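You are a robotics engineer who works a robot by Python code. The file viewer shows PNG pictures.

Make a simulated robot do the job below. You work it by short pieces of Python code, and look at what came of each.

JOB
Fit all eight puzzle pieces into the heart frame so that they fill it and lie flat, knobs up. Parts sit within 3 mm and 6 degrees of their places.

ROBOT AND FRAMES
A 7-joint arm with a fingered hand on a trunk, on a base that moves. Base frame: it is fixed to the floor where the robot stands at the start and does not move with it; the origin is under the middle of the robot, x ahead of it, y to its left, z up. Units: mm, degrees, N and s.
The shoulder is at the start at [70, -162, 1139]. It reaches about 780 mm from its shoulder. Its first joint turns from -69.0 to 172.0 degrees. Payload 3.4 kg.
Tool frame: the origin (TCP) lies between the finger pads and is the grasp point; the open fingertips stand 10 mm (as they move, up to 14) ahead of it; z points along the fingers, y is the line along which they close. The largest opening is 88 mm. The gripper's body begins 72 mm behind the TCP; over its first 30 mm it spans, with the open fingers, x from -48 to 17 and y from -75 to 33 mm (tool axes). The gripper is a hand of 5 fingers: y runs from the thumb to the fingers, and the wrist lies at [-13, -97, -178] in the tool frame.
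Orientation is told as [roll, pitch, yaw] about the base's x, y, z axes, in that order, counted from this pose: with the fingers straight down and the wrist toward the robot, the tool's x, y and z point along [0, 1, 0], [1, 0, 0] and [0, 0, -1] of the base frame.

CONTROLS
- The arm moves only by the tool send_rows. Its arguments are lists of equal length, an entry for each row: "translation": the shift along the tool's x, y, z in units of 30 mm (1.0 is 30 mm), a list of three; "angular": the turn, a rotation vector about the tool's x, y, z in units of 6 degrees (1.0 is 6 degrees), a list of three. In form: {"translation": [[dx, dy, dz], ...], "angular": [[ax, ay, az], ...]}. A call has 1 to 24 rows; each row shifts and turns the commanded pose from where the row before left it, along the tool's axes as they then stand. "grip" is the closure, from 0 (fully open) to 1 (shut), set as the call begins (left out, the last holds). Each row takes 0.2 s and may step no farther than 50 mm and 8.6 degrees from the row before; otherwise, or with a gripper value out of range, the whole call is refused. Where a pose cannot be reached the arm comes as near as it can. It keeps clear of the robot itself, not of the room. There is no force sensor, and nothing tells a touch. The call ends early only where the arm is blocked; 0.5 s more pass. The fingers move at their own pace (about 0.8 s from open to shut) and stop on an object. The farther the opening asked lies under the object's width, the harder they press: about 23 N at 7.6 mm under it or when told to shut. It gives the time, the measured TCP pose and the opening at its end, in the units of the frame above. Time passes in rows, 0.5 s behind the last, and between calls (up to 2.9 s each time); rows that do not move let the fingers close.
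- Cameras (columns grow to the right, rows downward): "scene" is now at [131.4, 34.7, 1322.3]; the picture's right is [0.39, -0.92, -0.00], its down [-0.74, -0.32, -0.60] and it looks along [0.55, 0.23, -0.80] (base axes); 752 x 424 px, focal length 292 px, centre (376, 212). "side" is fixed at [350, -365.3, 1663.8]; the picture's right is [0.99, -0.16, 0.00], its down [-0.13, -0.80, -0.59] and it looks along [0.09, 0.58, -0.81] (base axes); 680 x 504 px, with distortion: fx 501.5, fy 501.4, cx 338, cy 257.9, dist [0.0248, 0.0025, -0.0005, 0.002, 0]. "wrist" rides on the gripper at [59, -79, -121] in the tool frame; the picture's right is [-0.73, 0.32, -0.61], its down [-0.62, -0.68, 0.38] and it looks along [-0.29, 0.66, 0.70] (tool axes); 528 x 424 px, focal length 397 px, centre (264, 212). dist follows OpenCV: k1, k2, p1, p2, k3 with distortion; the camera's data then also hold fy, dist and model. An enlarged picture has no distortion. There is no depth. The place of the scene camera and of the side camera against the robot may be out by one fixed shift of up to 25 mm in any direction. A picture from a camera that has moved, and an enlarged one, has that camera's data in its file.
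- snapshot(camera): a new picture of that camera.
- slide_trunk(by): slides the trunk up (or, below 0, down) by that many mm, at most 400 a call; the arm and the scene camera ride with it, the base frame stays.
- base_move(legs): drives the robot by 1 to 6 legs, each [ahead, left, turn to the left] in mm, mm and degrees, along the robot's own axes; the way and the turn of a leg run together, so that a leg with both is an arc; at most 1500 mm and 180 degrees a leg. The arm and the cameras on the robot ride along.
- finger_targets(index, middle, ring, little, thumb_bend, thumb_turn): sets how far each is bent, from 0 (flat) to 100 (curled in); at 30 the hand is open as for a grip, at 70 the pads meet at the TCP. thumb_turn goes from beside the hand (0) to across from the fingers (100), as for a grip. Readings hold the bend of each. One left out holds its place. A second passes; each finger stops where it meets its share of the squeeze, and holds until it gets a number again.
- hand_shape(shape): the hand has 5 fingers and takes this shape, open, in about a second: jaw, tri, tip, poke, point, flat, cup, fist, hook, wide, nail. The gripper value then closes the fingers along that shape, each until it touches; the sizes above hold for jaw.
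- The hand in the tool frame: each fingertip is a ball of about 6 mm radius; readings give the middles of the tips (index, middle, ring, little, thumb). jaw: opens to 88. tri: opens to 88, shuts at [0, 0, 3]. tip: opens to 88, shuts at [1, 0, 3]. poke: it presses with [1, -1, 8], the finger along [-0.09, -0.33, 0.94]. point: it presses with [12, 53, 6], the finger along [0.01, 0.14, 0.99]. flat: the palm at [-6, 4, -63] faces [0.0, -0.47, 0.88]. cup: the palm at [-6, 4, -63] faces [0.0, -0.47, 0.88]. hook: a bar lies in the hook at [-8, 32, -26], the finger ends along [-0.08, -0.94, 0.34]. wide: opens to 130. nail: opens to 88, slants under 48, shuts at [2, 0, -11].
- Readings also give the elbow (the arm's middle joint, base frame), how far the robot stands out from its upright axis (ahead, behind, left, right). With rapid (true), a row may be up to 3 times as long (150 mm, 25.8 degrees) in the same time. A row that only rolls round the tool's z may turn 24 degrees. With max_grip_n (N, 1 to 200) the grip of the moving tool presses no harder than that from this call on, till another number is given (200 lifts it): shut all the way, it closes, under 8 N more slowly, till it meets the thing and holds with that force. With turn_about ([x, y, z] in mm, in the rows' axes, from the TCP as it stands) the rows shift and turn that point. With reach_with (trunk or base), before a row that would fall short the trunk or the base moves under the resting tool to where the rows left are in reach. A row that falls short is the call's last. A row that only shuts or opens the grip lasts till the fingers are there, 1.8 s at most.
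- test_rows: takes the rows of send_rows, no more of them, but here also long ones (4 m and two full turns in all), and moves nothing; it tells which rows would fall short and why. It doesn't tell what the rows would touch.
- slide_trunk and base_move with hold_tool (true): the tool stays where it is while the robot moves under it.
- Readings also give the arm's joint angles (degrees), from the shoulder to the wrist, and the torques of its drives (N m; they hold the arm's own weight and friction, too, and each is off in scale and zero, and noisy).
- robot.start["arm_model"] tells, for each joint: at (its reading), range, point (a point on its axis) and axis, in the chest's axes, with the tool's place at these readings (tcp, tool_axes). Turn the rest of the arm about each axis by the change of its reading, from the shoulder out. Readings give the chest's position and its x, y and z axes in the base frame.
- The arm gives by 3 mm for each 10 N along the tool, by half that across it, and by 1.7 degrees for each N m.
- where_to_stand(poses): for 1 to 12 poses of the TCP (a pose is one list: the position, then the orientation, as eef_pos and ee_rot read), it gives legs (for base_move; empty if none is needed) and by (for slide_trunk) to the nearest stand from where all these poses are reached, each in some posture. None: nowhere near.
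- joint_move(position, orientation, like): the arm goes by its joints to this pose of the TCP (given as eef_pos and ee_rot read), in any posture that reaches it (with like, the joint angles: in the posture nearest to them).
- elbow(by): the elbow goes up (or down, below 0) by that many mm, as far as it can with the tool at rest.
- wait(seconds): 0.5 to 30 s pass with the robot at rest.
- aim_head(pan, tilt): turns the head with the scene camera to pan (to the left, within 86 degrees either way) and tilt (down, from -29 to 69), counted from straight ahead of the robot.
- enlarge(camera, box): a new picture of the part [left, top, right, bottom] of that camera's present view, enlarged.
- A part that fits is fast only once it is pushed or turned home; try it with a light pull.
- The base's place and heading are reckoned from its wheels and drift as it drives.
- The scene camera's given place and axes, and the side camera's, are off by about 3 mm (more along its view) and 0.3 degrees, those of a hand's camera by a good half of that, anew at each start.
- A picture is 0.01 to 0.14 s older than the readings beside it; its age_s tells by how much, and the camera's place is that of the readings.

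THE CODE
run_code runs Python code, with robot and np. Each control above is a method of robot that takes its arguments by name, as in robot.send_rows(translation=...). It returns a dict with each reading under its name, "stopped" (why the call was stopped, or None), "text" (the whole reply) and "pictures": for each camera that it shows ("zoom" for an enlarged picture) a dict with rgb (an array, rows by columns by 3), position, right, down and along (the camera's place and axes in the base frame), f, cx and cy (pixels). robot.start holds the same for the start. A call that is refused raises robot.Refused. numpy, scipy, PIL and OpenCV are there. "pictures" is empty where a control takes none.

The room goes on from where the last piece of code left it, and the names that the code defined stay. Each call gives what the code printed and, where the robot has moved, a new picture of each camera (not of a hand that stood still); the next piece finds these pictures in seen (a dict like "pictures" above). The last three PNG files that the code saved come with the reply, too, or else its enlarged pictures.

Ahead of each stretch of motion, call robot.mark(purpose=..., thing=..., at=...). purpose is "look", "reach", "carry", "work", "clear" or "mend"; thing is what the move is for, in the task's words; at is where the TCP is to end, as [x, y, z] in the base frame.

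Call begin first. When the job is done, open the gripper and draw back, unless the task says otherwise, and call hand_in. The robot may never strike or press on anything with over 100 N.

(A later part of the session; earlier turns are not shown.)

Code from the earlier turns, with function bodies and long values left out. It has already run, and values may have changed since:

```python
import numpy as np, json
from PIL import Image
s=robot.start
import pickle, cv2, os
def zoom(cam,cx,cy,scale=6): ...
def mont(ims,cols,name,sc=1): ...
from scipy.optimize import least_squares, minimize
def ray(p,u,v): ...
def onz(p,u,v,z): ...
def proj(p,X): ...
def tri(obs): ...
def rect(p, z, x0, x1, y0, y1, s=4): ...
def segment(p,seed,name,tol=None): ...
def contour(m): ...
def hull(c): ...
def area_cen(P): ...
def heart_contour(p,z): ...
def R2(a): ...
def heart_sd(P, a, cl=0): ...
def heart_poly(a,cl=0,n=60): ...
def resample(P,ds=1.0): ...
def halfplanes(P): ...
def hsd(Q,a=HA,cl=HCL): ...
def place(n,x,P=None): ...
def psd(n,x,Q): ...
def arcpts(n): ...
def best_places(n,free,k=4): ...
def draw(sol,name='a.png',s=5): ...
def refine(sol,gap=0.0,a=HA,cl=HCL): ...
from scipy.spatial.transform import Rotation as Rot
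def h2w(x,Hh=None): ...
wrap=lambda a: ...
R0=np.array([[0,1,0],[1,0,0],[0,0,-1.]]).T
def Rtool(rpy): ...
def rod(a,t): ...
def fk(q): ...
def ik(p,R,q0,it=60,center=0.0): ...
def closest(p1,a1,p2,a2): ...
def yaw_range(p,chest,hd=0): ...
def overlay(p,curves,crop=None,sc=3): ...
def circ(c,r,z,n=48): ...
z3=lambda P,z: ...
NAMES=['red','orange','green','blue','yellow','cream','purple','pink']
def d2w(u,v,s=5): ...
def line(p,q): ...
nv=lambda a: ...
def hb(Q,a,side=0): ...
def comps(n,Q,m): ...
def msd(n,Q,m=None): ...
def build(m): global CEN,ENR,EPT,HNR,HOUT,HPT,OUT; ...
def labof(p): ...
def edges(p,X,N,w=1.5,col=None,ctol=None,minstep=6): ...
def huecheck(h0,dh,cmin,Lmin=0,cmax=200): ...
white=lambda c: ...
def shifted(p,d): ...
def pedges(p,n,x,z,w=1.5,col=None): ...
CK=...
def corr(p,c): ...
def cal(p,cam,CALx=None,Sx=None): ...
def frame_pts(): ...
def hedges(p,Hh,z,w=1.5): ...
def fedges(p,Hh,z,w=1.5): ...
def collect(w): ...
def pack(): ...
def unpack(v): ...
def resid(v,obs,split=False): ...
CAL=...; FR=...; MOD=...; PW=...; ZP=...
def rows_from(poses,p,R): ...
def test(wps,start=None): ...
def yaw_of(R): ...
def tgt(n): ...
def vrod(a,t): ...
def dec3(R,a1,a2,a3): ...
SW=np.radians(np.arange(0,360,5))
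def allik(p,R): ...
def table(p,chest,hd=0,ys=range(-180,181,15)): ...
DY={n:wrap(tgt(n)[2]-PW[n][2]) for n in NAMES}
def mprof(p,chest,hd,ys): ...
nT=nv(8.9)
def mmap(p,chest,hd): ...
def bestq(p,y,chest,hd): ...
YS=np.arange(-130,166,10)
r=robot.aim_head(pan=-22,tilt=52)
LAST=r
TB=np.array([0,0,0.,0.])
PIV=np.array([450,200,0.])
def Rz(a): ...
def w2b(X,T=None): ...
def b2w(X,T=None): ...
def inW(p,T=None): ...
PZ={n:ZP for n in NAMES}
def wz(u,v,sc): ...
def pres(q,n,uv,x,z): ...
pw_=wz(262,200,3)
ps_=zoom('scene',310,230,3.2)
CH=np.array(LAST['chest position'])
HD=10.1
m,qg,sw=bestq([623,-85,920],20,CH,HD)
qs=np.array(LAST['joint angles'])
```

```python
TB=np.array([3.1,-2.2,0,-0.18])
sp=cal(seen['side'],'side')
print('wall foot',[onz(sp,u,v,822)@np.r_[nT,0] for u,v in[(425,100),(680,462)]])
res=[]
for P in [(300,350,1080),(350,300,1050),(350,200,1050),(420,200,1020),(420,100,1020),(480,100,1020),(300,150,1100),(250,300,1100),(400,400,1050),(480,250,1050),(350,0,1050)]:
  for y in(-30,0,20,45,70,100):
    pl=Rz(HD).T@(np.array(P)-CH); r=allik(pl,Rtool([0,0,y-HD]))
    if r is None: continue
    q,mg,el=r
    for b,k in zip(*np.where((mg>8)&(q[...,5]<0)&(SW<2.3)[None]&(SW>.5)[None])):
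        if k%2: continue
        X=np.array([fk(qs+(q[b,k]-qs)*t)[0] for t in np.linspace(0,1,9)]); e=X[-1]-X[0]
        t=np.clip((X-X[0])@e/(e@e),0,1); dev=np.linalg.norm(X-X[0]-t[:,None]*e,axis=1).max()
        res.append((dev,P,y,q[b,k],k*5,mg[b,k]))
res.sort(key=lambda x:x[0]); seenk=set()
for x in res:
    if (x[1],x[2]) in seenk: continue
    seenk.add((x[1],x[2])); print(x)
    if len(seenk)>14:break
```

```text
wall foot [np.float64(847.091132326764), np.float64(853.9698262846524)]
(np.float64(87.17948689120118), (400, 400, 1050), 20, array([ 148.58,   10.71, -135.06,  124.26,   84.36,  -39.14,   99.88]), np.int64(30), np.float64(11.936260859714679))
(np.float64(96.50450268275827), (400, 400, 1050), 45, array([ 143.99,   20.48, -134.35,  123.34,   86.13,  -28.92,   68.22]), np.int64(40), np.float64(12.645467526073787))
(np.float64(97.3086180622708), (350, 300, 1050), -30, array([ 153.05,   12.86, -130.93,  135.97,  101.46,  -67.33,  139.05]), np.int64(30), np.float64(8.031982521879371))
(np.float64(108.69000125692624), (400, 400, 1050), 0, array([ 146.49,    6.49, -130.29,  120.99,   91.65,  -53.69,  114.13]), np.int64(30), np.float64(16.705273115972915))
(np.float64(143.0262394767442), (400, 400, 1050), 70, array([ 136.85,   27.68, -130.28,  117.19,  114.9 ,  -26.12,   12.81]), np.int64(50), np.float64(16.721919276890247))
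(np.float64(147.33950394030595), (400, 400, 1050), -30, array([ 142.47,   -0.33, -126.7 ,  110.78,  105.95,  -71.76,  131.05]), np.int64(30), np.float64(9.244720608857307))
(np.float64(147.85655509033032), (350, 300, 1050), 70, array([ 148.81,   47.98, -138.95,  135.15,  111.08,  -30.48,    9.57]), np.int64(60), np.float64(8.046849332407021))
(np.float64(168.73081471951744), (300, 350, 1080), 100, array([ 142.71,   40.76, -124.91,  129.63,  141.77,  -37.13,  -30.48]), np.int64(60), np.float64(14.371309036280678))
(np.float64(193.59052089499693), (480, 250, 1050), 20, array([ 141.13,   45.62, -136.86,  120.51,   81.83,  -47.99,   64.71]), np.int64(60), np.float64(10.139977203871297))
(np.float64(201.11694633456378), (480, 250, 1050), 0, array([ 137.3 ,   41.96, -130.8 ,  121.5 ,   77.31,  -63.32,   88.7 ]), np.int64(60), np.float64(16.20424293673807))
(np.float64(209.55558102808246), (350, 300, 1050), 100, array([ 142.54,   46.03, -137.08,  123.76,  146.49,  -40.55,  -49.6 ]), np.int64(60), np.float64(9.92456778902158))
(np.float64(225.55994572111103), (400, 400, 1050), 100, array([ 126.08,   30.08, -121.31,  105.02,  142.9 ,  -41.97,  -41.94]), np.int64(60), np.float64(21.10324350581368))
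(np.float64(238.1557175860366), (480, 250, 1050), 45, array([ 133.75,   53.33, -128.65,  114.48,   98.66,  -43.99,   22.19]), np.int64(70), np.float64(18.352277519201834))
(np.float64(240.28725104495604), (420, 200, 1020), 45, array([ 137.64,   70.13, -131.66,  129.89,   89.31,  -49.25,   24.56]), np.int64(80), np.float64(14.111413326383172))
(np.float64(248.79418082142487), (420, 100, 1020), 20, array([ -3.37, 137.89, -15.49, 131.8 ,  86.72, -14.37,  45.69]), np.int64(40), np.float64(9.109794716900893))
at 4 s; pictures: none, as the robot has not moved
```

```python
P=(420,380,1040); y=20
q,mg,el=allik(Rz(HD).T@(np.array(P)-CH),Rtool([0,0,y-HD]))
for k in range(6,15):
    b=np.where(q[:,k,5]<0,mg[:,k],-99).argmax()
    X=np.array([fk(qs+(q[b,k]-qs)*t)[0] for t in np.linspace(0,1,13)]); e=X[-1]-X[0]
    t=np.clip((X-X[0])@e/(e@e),0,1); print(k*5,q[b,k],round(mg[b,k]),round(np.linalg.norm(X-X[0]-t[:,None]*e,axis=1).max()),round(X[:,2].min()+CH[2]))
k=10; b=np.where(q[:,k,5]<0,mg[:,k],-99).argmax()
robot.mark(purpose='reach',thing='orange puzzle piece',at=[626,-87,847])
r=robot.hand_shape(shape='tri'); print(r['text'])
try:
    r=robot.joint_move(position=list(P),orientation=[0,0,y],like=q[b,k].tolist()); print(r['text'])
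except robot.Refused as e: print('refused',e)
LAST=r
```

```text
30 [ 147.72   12.62 -139.98  123.84   80.75  -35.92   98.77] 7 87 1040
35 [ 144.93   15.65 -136.39  123.84   79.99  -40.53   97.51] 11 98 1040
40 [ 141.9    18.5  -132.58  123.84   79.15  -45.14   96.26] 14 109 1040
45 [ 138.62   21.14 -128.55  123.84   78.24  -49.73   95.02] 18 121 1040
50 [ 135.08   23.56 -124.29  123.84   77.26  -54.31   93.76] 20 134 1040
55 [ 131.29   25.71 -119.8   123.84   76.21  -58.87   92.47] 20 147 1040
60 [ 127.26   27.59 -115.07  123.84   75.1   -63.4    91.15] 18 160 1040
65 [ 122.99   29.15 -110.13  123.84   73.91  -67.91   89.77] 13 173 1040
70 [ 118.53   30.38 -105.    123.84   72.64  -72.4    88.34] 9 186 1040
time: 4.7
eef_pos: [147.4, 523.3, 1080.1]
ee_rot: [0.0, 0.0, 10.1]
width: 86.4
shape: tri
bend: [31.0, 30.0, 92.0, 92.0, 30.0, 97.0]
fingertips: [[7.1, 48.4, 2.2], [-7.4, 49.3, 3.2], [-20.4, -5.8, -41.8], [-31.9, -8.0, -46.3], [-0.4, -49.6, 1.2]]
joint angles: [148.1, -18.2, -83.9, 116.4, -72.3, 80.5, -45.8]
joint torques: [4.65, 5.82, 2.78, -3.0, -0.48, 0.32, 0.0]
elbow: [196.5, 312.5, 1381.5]
trunk travel left (down, up): [-625.0, 315.0]
robot x, y, heading: [-22.8, 312.5, 10.3]
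stands out: [289.0, 261.0, 261.0, 261.0]
chest position: [-24.3, 310.5, 1139.1]
chest axes: [[0.9845, 0.1751, 0.0], [-0.1751, 0.9845, 0.0002], [0.0, -0.0002, 1.0]]
head pan, tilt: [-21.9, 52.0]
time: 8.7
eef_pos: [420.9, 379.7, 1041.0]
ee_rot: [0.2, 0.0, 19.9]
width: 86.4
shape: tri
bend: [31.0, 30.0, 95.0, 96.0, 30.0, 97.0]
fingertips: [[7.1, 48.4, 2.2], [-7.4, 49.3, 3.2], [-20.1, -6.3, -46.4], [-30.6, -7.2, -51.9], [-0.4, -49.6, 1.2]]
joint angles: [132.2, 25.2, -120.6, 124.0, 76.5, -58.0, 93.0]
joint torques: [10.32, -1.19, 4.55, -2.62, -0.46, -0.02, -0.02]
elbow: [314.0, 93.9, 1323.2]
trunk travel left (down, up): [-625.0, 315.0]
robot x, y, heading: [-22.8, 312.5, 10.3]
stands out: [515.0, 261.0, 261.0, 341.0]
chest position: [-22.8, 309.4, 1138.2]
chest axes: [[0.9845, 0.1751, -0.0006], [-0.1751, 0.9845, 0.0013], [0.0009, -0.0011, 1.0]]
head pan, tilt: [-21.9, 52.0]
at 9 s; pictures: scene, wrist, side
```

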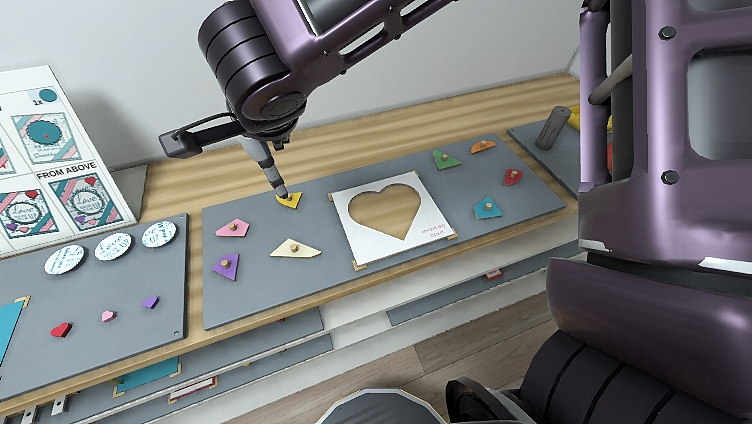

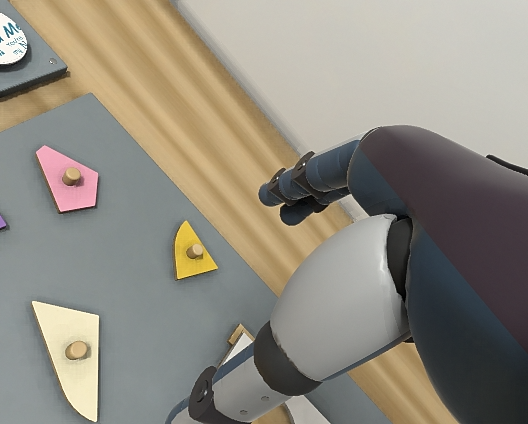

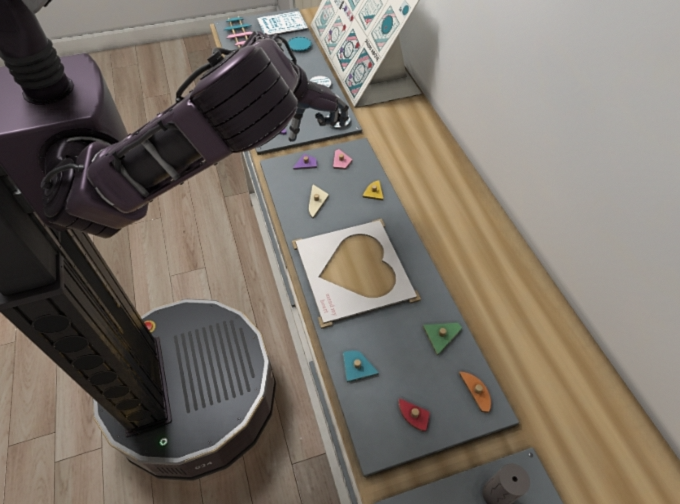

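```python
r=robot.snapshot(camera='wrist'); print(r['text']); print(r.keys()); print({k:v for k,v in r['pictures']['wrist'].items() if k!='rgb'})
VIEWS=[]
VIEWS.append(dict(pics=[wz(100,210,2),wz(80,350,3),wz(200,250,4)],objs={n:(PW[n].copy(),ZP) for n in('pink','yellow','cream')},tag='flip'))
CMD=dict(p=np.array(P,float),R=Rtool([0,0,20]))
def short(r): 
    t=r['text'].split('\n')[0]; return t[:200]
for n,ys in [('orange',(0,10,20,30)),('green',(-20,0,20)),('blue',(70,80,90,100)),('red',(-90,-80,-70,-60)),('purple',(110,130,150)),('cream',(0,30))]:
    t=w2b([*tgt(n)[:2],850])
    for y in ys:
        d=DY[n]+(360 if n=='red' else 0); a=w2b([*PW[n][:2],847])
        r=test([(*a[:2],900,y),(*a[:2],847,y),(*a[:2],880,y),(*t[:2],880,y+d),(*t[:2],850,y+d)])
        print(n,y,round(y+d),short(r))
```

```text
taken
dict_keys(['stopped', 'text', 'taken', 'pictures'])
{'position': array([ 326. ,  408.3, 1161.5]), 'right': array([ 0.55, -0.57,  0.6 ]), 'down': array([-0.43, -0.82, -0.38]), 'along': array([ 0.71, -0.05, -0.7 ]), 'f': 396.8, 'cx': 264.0, 'cy': 212.0, 'age_s': 0.03}
orange 0 -42 every row is in reach
orange 10 -32 every row is in reach
orange 20 -22 every row is in reach
orange 30 -12 would fall short: row 2 (row 2: the arm is stretched; short by 18.0 mm and 0.0 degrees; another posture of the arm reaches the last pose; with reach_with the robot looks for a place from which the row
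green -20 4 every row is in reach
green 0 24 every row is in reach
green 20 44 every row is in reach
blue 70 -31 every row is in reach
blue 80 -21 every row is in reach
blue 90 -11 every row is in reach
blue 100 -1 every row is in reach
red -90 111 would fall short: row 2 (row 2: joint 3, 6 at its end (1 is at the shoulder); short by 161.0 mm and 34.0 degrees; another posture of the arm reaches the last pose; with reach_with the robot looks for 
red -80 121 every row is in reach
red -70 131 every row is in reach
red -60 141 every row is in reach
purple 110 -13 every row is in reach
purple 130 7 every row is in reach
purple 150 27 every row is in reach
cream 0 69 every row is in reach
cream 30 99 every row is in reach
at 9 s; pictures: scene, wrist, side, 065_zoom.png, 066_zoom.png, 067_zoom.png
```

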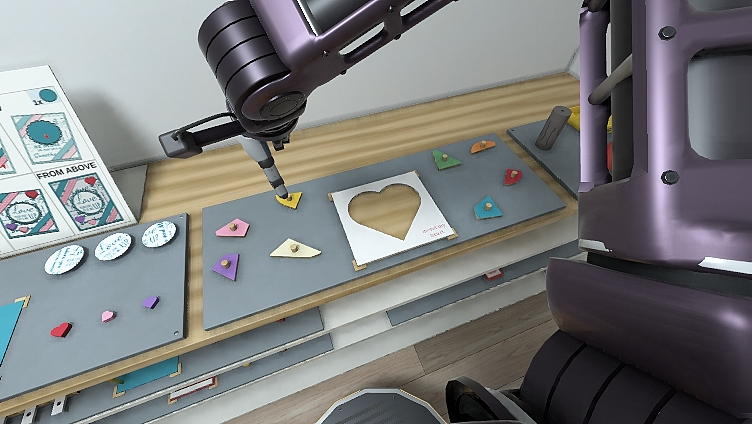

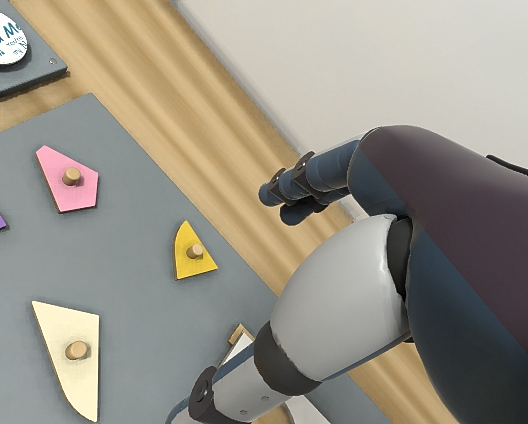

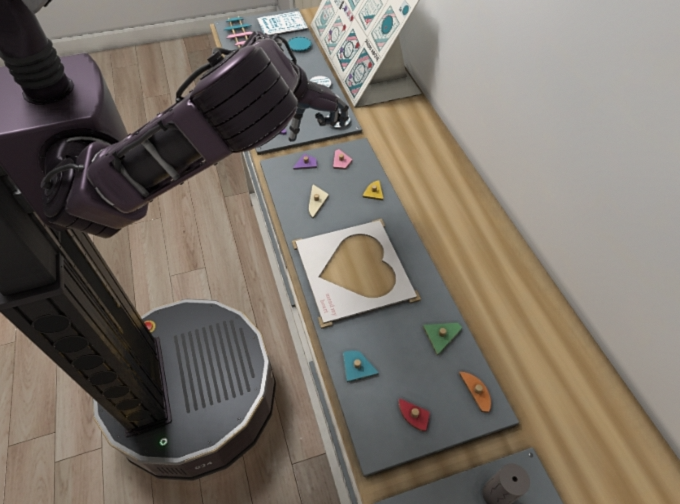

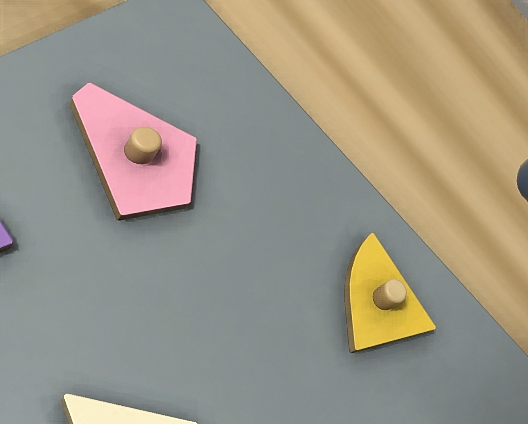

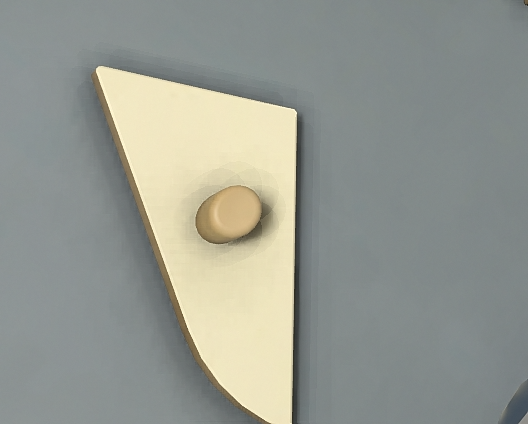

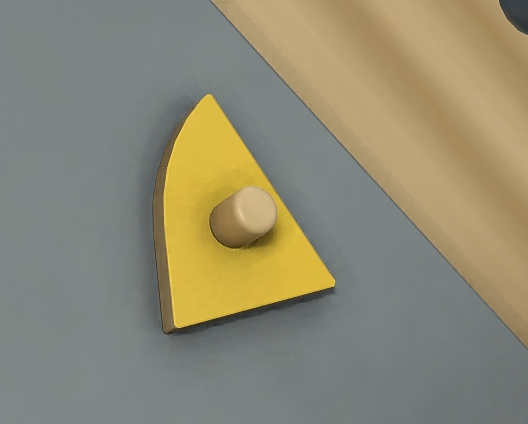

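```python
from math import comb
CUR=np.array([420,380,1040,0,0,20.])   # commanded pose: x,y,z,roll,pitch,yaw
LOG=[]
def bez(C,t):
    n=len(C)-1; return sum(comb(n,i)*(t**i*(1-t)**(n-i))[:,None]*C[i] for i in range(n+1))
def plan(ctrl,n=None,start=None,vmax=42,wmax=8.0):
    C=[np.array(CUR if start is None else start,float)]
    for c in ctrl:
        c=np.array(c,float); C.append(c if len(c)==6 else np.r_[c[:3],C[-1][3:5],c[3]])
    t=np.linspace(0,1,400); X=bez(C,t); d=np.diff(X,axis=0)
    L=np.r_[0,np.cumsum(np.maximum(np.linalg.norm(d[:,:3],axis=1)/vmax,np.linalg.norm(d[:,3:],axis=1)/wmax)+1e-9)]
    if n is None: n=int(np.ceil(L[-1]))+3
    k=np.arange(n)+1.; v=np.minimum(np.minimum(k/3.2,(n+1-k)/3.2),1); u=np.cumsum(v)/v.sum()*L[-1]
    return np.stack([np.interp(u,L,X[:,i]) for i in range(6)],1)
def run(Xs,grip=None,dry=False,**kw):
    global CUR,LAST
    Xs=np.array(Xs)
    for i in range(0,len(Xs),24):
        X=Xs[i:i+24]; T,A=rows_from([(x[:3],Rtool(x[3:])) for x in X],CUR[:3],Rtool(CUR[3:]))
        if dry: return short(robot.test_rows(translation=T,angular=A))
        if grip is not None: kw['grip']=grip
        r=robot.send_rows(translation=T,angular=A,**kw); CUR=X[-1].copy(); LAST=r; LOG.append((CUR.copy(),r['eef_pos'],r['ee_rot']))
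        print('cmd',CUR,'got',r['eef_pos'],r['ee_rot'],'w',r['width'],'t',r['time'],'stop',r['stopped'])
        if r['stopped']: print(r['text']); raise RuntimeError('stopped')
    return r
a=w2b([*PW['orange'][:2],ZP])
Xs=plan([(560,50,1000,14),(a[0],a[1],960,10),(a[0],a[1],872,10)]); print(len(Xs),run(Xs,dry=True))
robot.mark(purpose='reach',thing='orange puzzle piece',at=[a[0],a[1],847])
r=run(Xs,grip=0.68); print(r['text'])
```

```text
17 every row is in reach
cmd [625.32 -87.83 872.     0.     0.    10.  ] got [626.7, -87.6, 872.1] [0.1, -0.3, 9.8] w 27.8 t 12.5 stop None
time: 12.5
eef_pos: [626.7, -87.6, 872.1]
ee_rot: [0.1, -0.3, 9.8]
width: 27.8
shape: tri
bend: [57.0, 57.0, 95.0, 96.0, 58.0, 100.0]
fingertips: [[7.1, 20.2, 3.3], [-6.6, 20.0, 2.6], [-20.1, -6.3, -46.4], [-30.7, -6.7, -52.2], [0.8, -21.4, 3.1]]
joint angles: [88.4, 62.2, -110.7, 48.9, 119.4, -37.6, -24.2]
joint torques: [9.96, -0.65, 4.37, -1.53, 0.07, 0.5, -0.03]
elbow: [283.2, -63.0, 1121.4]
joints allow a turn about the tool's z of: [10.0, -10.0]
trunk travel left (down, up): [-625.0, 315.0]
robot x, y, heading: [-22.8, 312.5, 10.3]
stands out: [622.0, 261.0, 261.0, 567.0]
chest position: [-23.2, 308.0, 1136.7]
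chest axes: [[0.9846, 0.1751, -0.0007], [-0.1751, 0.9845, 0.0026], [0.0011, -0.0024, 1.0]]
head pan, tilt: [-21.9, 52.0]
at 12 s; pictures: scene, wrist, side
```

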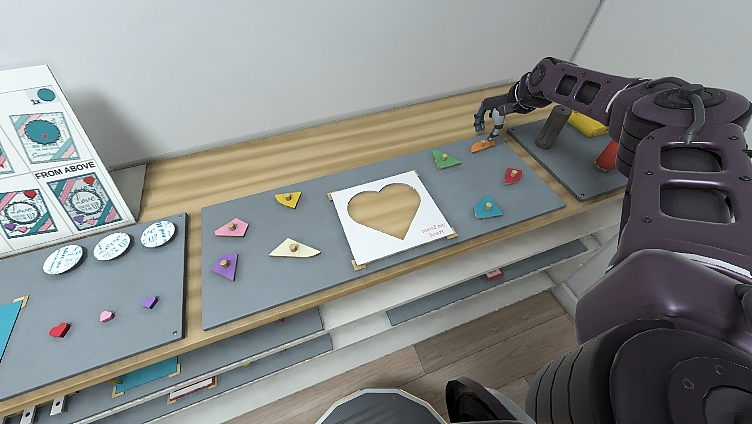

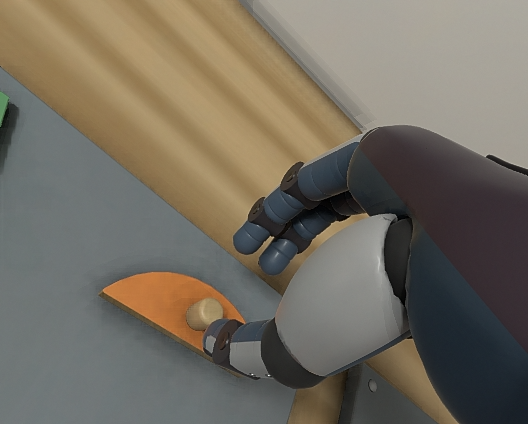

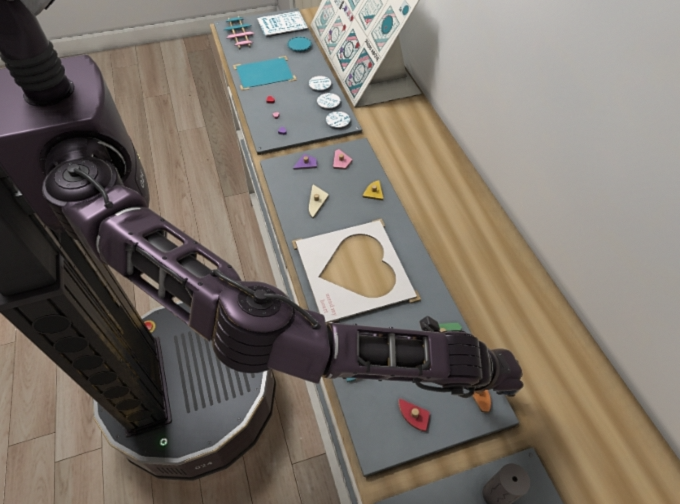

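```python
def axes(p):
    B=np.array([p['right'],p['down'],p['along']]).T; U,_,Vt=np.linalg.svd(B); return U@Vt
Rt0=Rtool(s['ee_rot']); MB=Rt0.T@axes(s['pictures']['wrist']); MP=Rt0.T@(s['pictures']['wrist']['position']-np.array(s['eef_pos'])); print(MP,MB)
def tool_of(p):
    R=axes(p)@MB.T; return np.array(p['position'])-R@MP,R
def rpy(R): return Rot.from_matrix(R@R0.T).as_euler('xyz',degrees=True)
def in_tool(p):
    q=dict(p); q['position']=MP.copy(); q['right'],q['down'],q['along']=MB.T; return cal(q,'wrist')
p1=wz(200,290,2.2); p2=wz(255,275,4)
tp,tR=tool_of(p1); print(tp,rpy(tR))
def ball(q,c,r=6):
    d=np.array(c)-q['position']; d/=np.linalg.norm(d); a=np.cross(d,[0,0,1.]); a/=np.linalg.norm(a); b=np.cross(d,a)
    t=np.linspace(0,2*np.pi,40); return np.array(c)+r*(np.cos(t)[:,None]*a+np.sin(t)[:,None]*b)
qt=in_tool(p1)
im1=overlay(qt,[(ball(qt,c),(255,0,0)) for c in np.array(LAST['fingertips'])[[0,1,4]]],None,2)
q=inW(cal(p1,'wrist')); n='orange'; x=PW[n]
im2=overlay(q,[(z3(OUT[n]@R2(x[2]).T+x[:2],ZP),(0,0,255)),(circ(x,6,ZP),(0,0,255)),(circ(x,6,ZP+11.5),(0,0,255))],None,2)
mont([im1,im2],2,'a.png',0.85)
```

```text
[  59.4  -79.7 -121.2] [[-0.73 -0.62 -0.29]
 [ 0.32 -0.68  0.66]
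 [-0.61  0.38  0.7 ]]
[627.91 -87.59 872.89] [ 0.03 -0.3   9.87]
at 12 s; pictures: a.png
```

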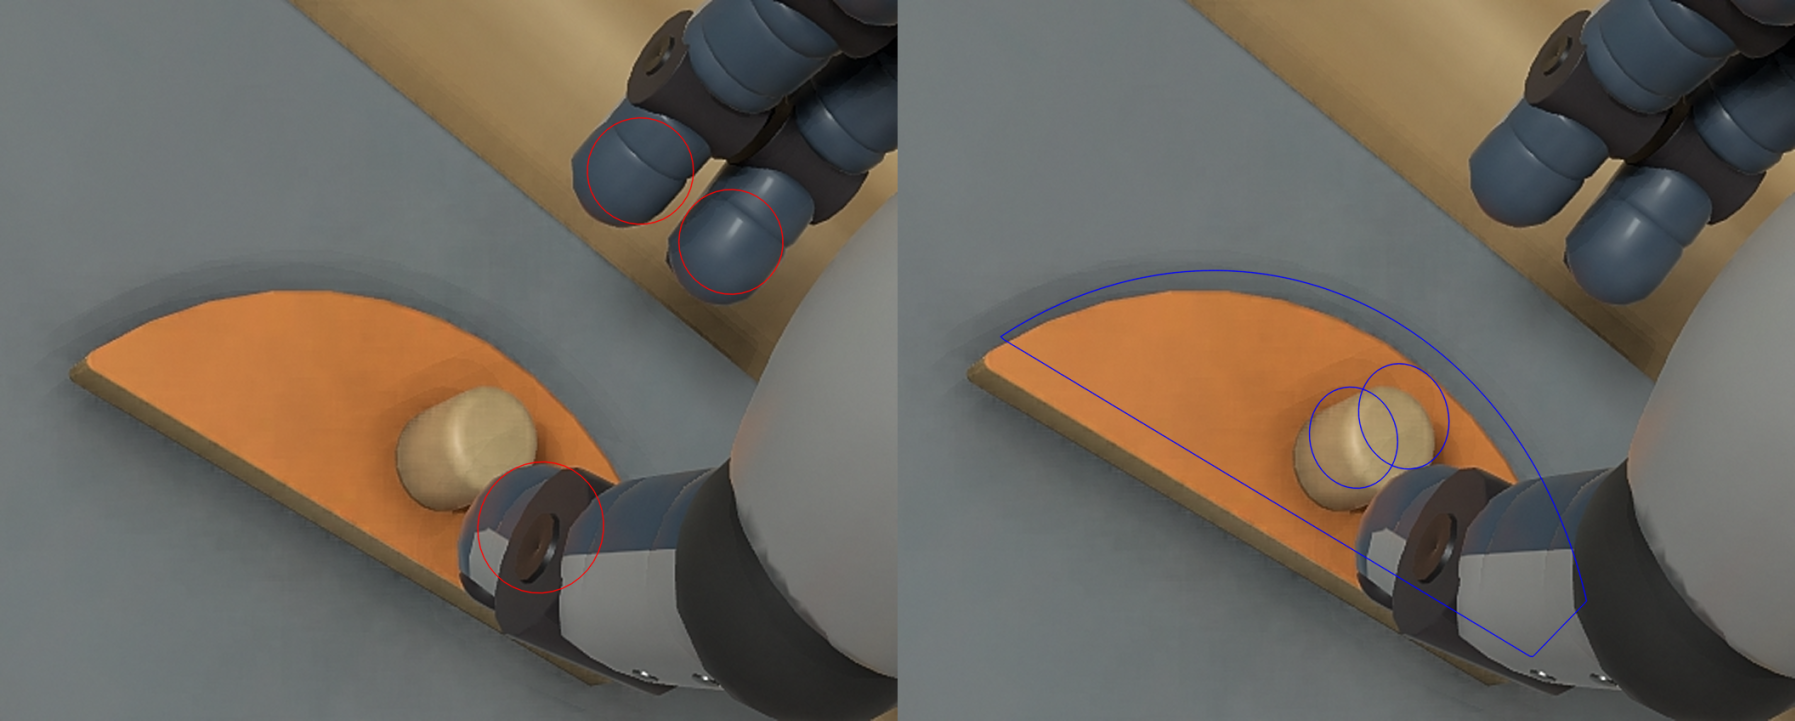

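```python
def T4(p,R):
    T=np.eye(4); T[:3,:3]=R; T[:3,3]=p; return T
inv=np.linalg.inv
def camF(p,T):
    q=in_tool(p); q['position']=T[:3,:3]@q['position']+T[:3,3]
    for k in('right','down','along'): q[k]=T[:3,:3]@q[k]
    return q
def pert(T,v): return T4(T[:3,3]+v[:3],Rot.from_rotvec(np.radians(v[3:6])).as_matrix()@T[:3,:3])
def oedges(q,n,x,z,w):
    if n in NAMES: uv,ok,_,_=pedges(q,n,x,z,w,CK[n])
    elif n=='heart': uv,ok,_,_=hedges(q,x,z,w)
    else: (uv,ok,_,_),_=fedges(q,x,z,w)
    return uv[ok]
def fit_gen(pics,objs,camfn,sig,ws=(4,2,1,.6),nv_=6):
    v=np.zeros(len(sig))
    for w in ws:
        ob=[]
        for p in pics:
            q=camfn(p,v)
            for n,(x,z) in objs.items():
                uv=oedges(q,n,x,z,w)
                if len(uv)>3: ob.append((p,n,uv))
        if not ob: return None,None
        def f(v):
            qs={id(p):camfn(p,v) for p in pics}
            return np.concatenate([pres(qs[id(p)],n,uv,*objs[n]) for p,n,uv in ob])
        def g(v):
            r=f(v); c=max(0.5,w*1.2) if w>.7 else .45
            return np.r_[np.sign(r)*c*np.sqrt(np.log1p((r/c)**2)),0.8*v/np.array(sig)]
        o=least_squares(g,v,max_nfev=25,diff_step=None,x_scale=np.minimum(sig,1)); v=o.x
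    r=f(v); sd=np.sqrt(np.diag(inv(o.jac.T@o.jac)))*0.8
    return v,dict(n=len(r),inl=int((abs(r)<.8).sum()),mad=float(np.median(abs(r))),sd=sd,ob=ob,r=r)
def fit_tool(pics,objs,T0,sig=(4,4,3,.25,.25,.5),ws=(4,2,1,.6),say=True):
    v,info=fit_gen(pics,objs,lambda p,v:camF(p,pert(T0,v)),sig,ws)
    T=pert(T0,v)
    if say: print(' fit',list(objs),'d',v,'sd',info['sd'],'n',info['inl'],'/',info['n'],'mad %.2f'%info['mad'])
    return T,info
def fit_cam(q0,objs,sig=(4,4,4,.3,.3,.3),ws=(4,2,1,.6)):
    v,info=fit_gen([q0],objs,lambda p,v:corr(p,v),sig,ws); return corr(q0,v),info
def readW(p):
    tp,tR=tool_of(p); return T4(b2w(tp),Rz(TB[3]).T@tR)
def show(T): return np.r_[T[:3,3],rpy(T[:3,:3])]
p3=wz(60,110,4)
Tw,info=fit_tool([p1,p2,p3],{n:(PW[n],ZP) for n in('orange','green')},readW(p1)); print(show(readW(p1)),show(Tw),PW['orange'])
VIEWS.append(dict(pics=[p1,p2,p3],objs={n:(PW[n].copy(),ZP) for n in('orange','green')},tag='or_hover'))
ps=zoom('scene',480,145,6); labof(ps)
q,i2=fit_cam(inW(cal(ps,'scene')),{n:(PW[n],ZP) for n in('orange','green','red')}); print(i2['mad'],i2['inl'])
tips=np.array(LAST['fingertips'])[[0,1,4]]@Tw[:3,:3].T+Tw[:3,3]; x=PW['orange']
im=overlay(q,[(ball(q,c),(255,0,0)) for c in tips]+[(z3(OUT['orange']@R2(x[2]).T+x[:2],ZP),(0,0,255))],(290,0,530,280),4)
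Image.fromarray(im).save('a.png')
```

```text
fit ['orange', 'green'] d [ 3.66  0.07 -0.07  0.05  0.13  0.11] sd [0.11 0.13 0.24 0.16 0.16 0.07] n 165 / 165 mad 0.11
[625.71 -84.84 872.89   0.03  -0.3   10.05] [629.37 -84.77 872.82   0.1   -0.18  10.16] [ 623.12  -85.09 -308.88]
0.04612910184518701 392
at 12 s; pictures: a.png
```

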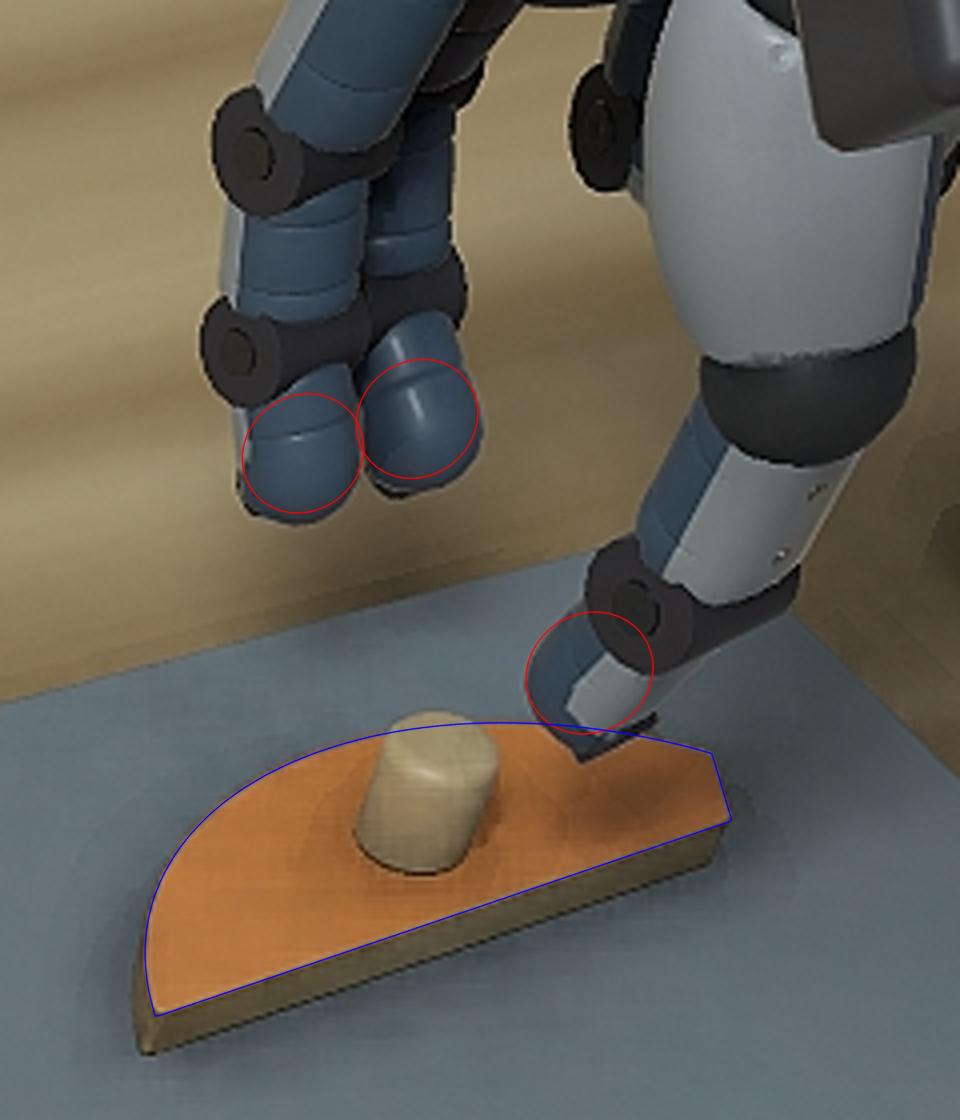

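```python
CAL['wrist'][:3]=[1.2,-0.4,0]
Tw,info=fit_tool([p1,p2,p3],{n:(PW[n],ZP) for n in('orange','green')},readW(p1)); print(show(Tw))
GP=np.array([0.4,0.45,11.9])   # the knob's foot in the tool frame when gripped
def cmd_for(Tnow,Tgoal):
    """commanded pose that takes the measured tool pose Tnow to Tgoal (both in the model world)"""
    d=Rz(TB[3])@(Tgoal[:3,3]-Tnow[:3,3]); dR=Tgoal[:3,:3]@Tnow[:3,:3].T
    e=rpy(dR@Rtool(CUR[3:])); e[2]=CUR[5]+wrap(e[2]-CUR[5]); return np.r_[CUR[:3]+d,e]
def grasp_pose(n,yaw):
    R=Rtool([0,0,yaw]); return T4(np.r_[PW[n][:2],PZ[n]]-R@GP,R)
g=cmd_for(Tw,grasp_pose('orange',10)); print(g)
r=run(plan([g+[0,0,14,0,0,0],g],n=6))
```

```text
fit ['orange', 'green'] d [ 2.88  0.57 -0.93  0.05  0.13  0.11] sd [0.11 0.12 0.25 0.16 0.16 0.07] n 165 / 165 mad 0.11
[628.59 -84.27 871.95   0.1   -0.18  10.16]
[619.47 -89.11 848.71  -0.1    0.18   9.84]
cmd [619.47 -89.11 848.71  -0.1    0.18   9.84] got [619.5, -88.8, 847.9] [0.2, 0.2, 9.9] w 27.8 t 14.0 stop None
at 14 s; pictures: scene, wrist, side
```

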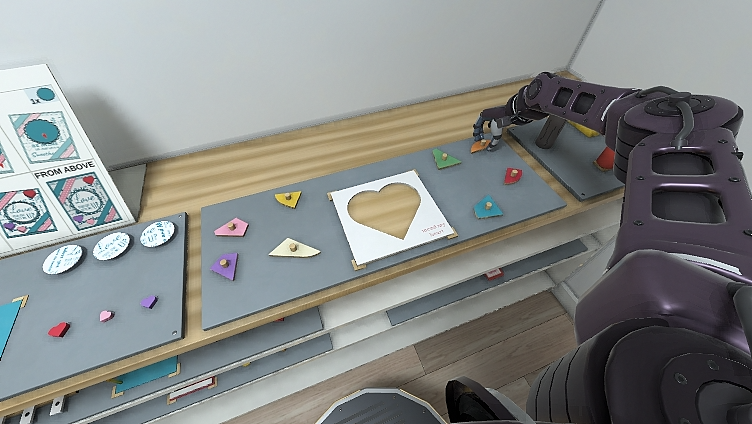

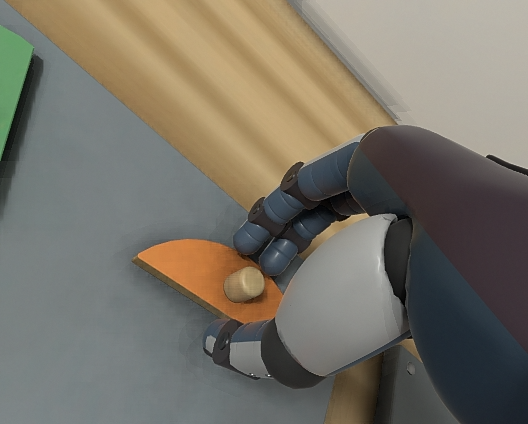

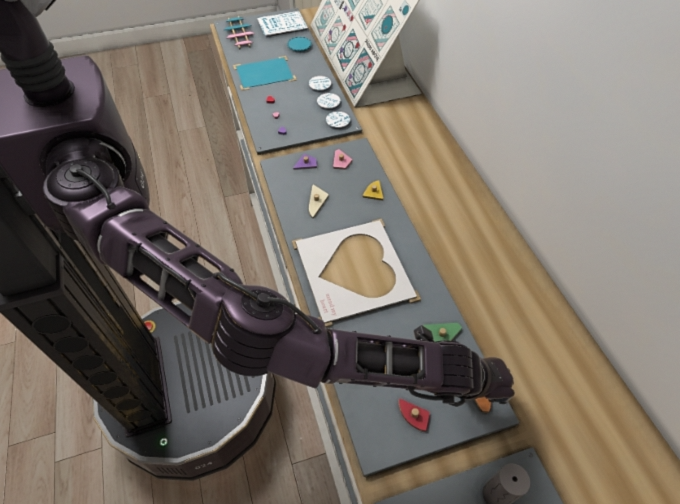

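```python
p1=wz(220,280,2.4); p3=wz(60,110,2.4)
Tw,info=fit_tool([p1,p3],{n:(PW[n],ZP) for n in('orange','green')},readW(p1)); print(show(readW(p1)),show(Tw))
print('knob foot in tool',(inv(Tw)@np.r_[PW['orange'][:2],ZP,1])[:3])
ps=zoom('scene',480,145,6); labof(ps)
q,i2=fit_cam(inW(cal(ps,'scene')),{n:(PW[n],ZP) for n in('orange','green','red')}); print(i2['mad'],i2['inl'])
tips=np.array(LAST['fingertips'])[[0,1,4]]@Tw[:3,:3].T+Tw[:3,3]; x=PW['orange']
im=overlay(q,[(ball(q,c),(255,0,0)) for c in tips]+[(z3(OUT['orange']@R2(x[2]).T+x[:2],ZP),(0,0,255))],(290,80,530,280),4)
Image.fromarray(im).save('a.png')
```

```text
fit ['orange', 'green'] d [ 2.07  0.32 -2.11 -0.    0.07 -0.04] sd [0.08 0.03 0.16 0.08 0.14 0.06] n 145 / 150 mad 0.07
[619.31 -86.17 848.58  -0.01   0.02  10.11] [621.38 -85.84 846.48  -0.     0.09  10.08]
knob foot in tool [0.44 1.85 9.71]
0.057617286825383696 373
at 14 s; pictures: a.png
```

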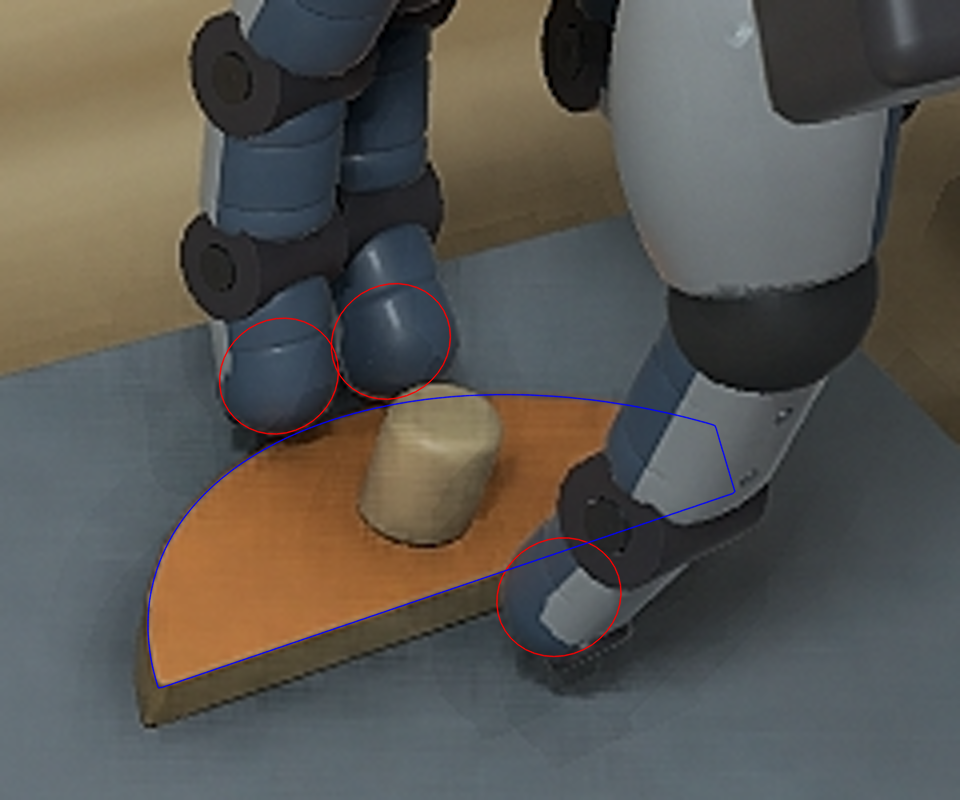

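```python
g=cmd_for(Tw,grasp_pose('orange',10)); g[3:]=CUR[3:]; print(g-CUR)
r=run([g])
p1=wz(220,280,2.4); p3=wz(60,110,2.4)
Tw,info=fit_tool([p1,p3],{n:(PW[n],ZP) for n in('orange','green')},readW(p1)); print(show(readW(p1)),show(Tw))
kf=(inv(Tw)@np.r_[PW['orange'][:2],ZP,1])[:3]; print('knob foot in tool',kf)
if kf[2]>11.0:
    r=run([CUR],grip=1,max_grip_n=7); print(r['text'])
```

```text
[1.36 0.27 2.19 0.   0.   0.  ]
cmd [620.83 -88.83 850.9   -0.1    0.18   9.84] got [621.3, -88.3, 850.6] [0.2, 0.2, 9.9] w 27.8 t 14.8 stop None
 fit ['orange', 'green'] d [ 4.27 -0.56 -1.7  -0.04  0.11  0.02] sd [0.09 0.04 0.17 0.09 0.13 0.06] n 157 / 161 mad 0.12
[618.47 -85.18 850.26   0.01   0.02  10.08] [622.74 -85.74 848.56  -0.02   0.14  10.09]
knob foot in tool [ 0.58  0.52 11.79]
cmd [620.83 -88.83 850.9   -0.1    0.18   9.84] got [621.2, -88.4, 850.5] [0.2, 0.2, 9.9] w 4.4 t 16.6 stop None
time: 16.6
eef_pos: [621.2, -88.4, 850.5]
ee_rot: [0.2, 0.2, 9.9]
width: 4.4
shape: tri
bend: [68.0, 69.0, 98.0, 99.0, 68.0, 100.0]
fingertips: [[7.7, 6.7, 4.2], [-8.3, 8.1, 3.4], [-21.0, -5.6, -50.1], [-29.9, -5.7, -55.2], [0.6, -8.1, 1.7]]
joint angles: [86.2, 61.9, -112.6, 48.6, 123.0, -34.8, -26.4]
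joint torques: [10.32, 0.15, 4.01, -1.44, 0.03, 0.39, -0.01]
elbow: [285.0, -63.2, 1112.1]
joints allow a turn about the tool's z of: [0.0, -10.0]
trunk travel left (down, up): [-625.0, 315.0]
robot x, y, heading: [-22.7, 312.5, 10.3]
stands out: [607.0, 261.0, 261.0, 568.0]
chest position: [-22.9, 307.9, 1136.4]
chest axes: [[0.9846, 0.1751, -0.0007], [-0.1751, 0.9845, 0.0025], [0.0012, -0.0024, 1.0]]
head pan, tilt: [-21.9, 52.0]
at 17 s; pictures: scene, wrist, side, 102_zoom.png, 103_zoom.png
```

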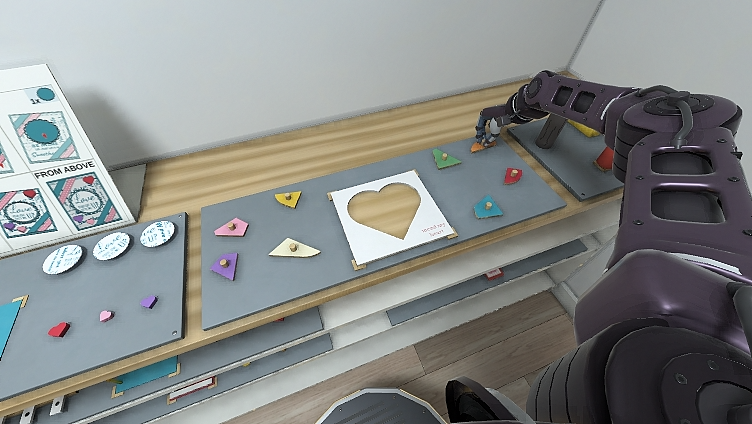

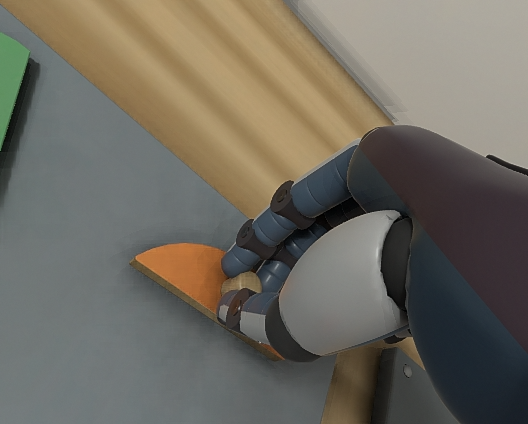

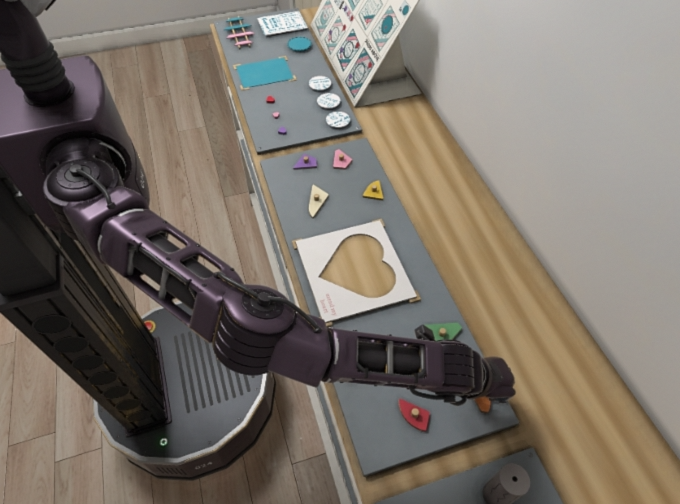

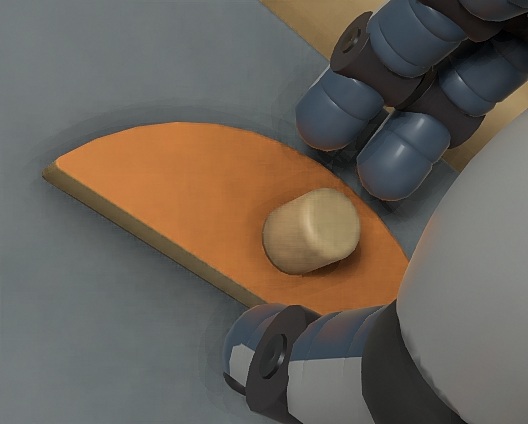

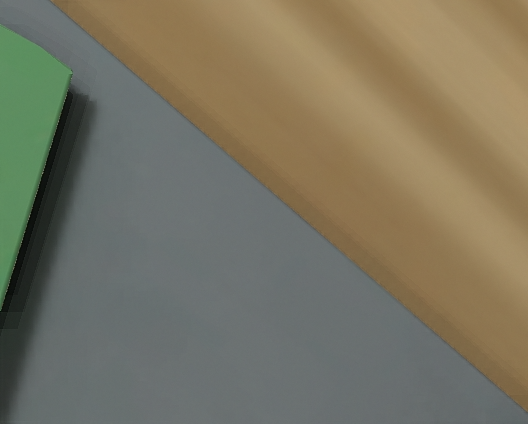

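```python
ORI=(np.zeros(3),0.)
def pieceT(x,z): return T4(np.r_[x[:2],z],Rz(x[2]))
def fit_held(pics,n,Tpt0,sig=(2,2,1.5,2,2,4),ws=(3,1.5,.8,.5)):
    """Tpt0: piece pose in the tool frame. Returns the fitted one."""
    def camfn(p,v): return camF(p,inv(Tpt0@pert(np.eye(4),v)))
    v,info=fit_gen(pics,{n:ORI},camfn,sig,ws)
    print(' held',n,'d',v,'sd',info['sd'],'n',info['inl'],'/',info['n'],'mad %.2f'%info['mad'])
    return Tpt0@pert(np.eye(4),v),info
def showp(T): return np.r_[T[:3,3],Rot.from_matrix(T[:3,:3]).as_euler('xyz',degrees=True)]
def pcurve(n,T,dz=0): return z3(OUT[n],dz)@T[:3,:3].T+T[:3,3]
def dots(im,info,p,sc):
    k=0
    for pp,n,uv in info['ob']:
        r=info['r'][k:k+len(uv)]; k+=len(uv)
        if pp is p:
            for (u,v),e in zip(uv,r): cv2.circle(im,(int(u*sc),int(v*sc)),2,(0,255,0) if abs(e)<.8 else (255,0,0),-1)
    return im
p1=wz(220,290,2.4); p3=wz(60,110,2.4)
Tp0=inv(Tw)@pieceT(PW['orange'],ZP)
Tpt,info=fit_held([p1],'orange',Tp0); print(showp(Tw@Tpt))
im1=dots(overlay(in_tool(p1),[(pcurve('orange',Tpt),(0,0,255))],None,2),info,p1,2)
ps=zoom('scene',480,145,6); labof(ps)
q,i2=fit_cam(inW(cal(ps,'scene')),{n:(PW[n],ZP) for n in('green','red')}); print(i2['mad'],i2['inl'])
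im2=overlay(q,[(pcurve('orange',Tw@Tpt),(0,0,255))],(290,80,530,280),4)
mont([im1,im2],2,'a.png',0.9)
```

```text
held orange d [-0.29 -0.59 -0.33  0.67  1.46 -1.63] sd [0.41 0.64 1.29 1.1  0.56 0.45] n 73 / 73 mad 0.10
[623.39 -85.68 836.44   0.65   1.47  49.5 ]
0.043528050761136396 279
at 17 s; pictures: a.png
```

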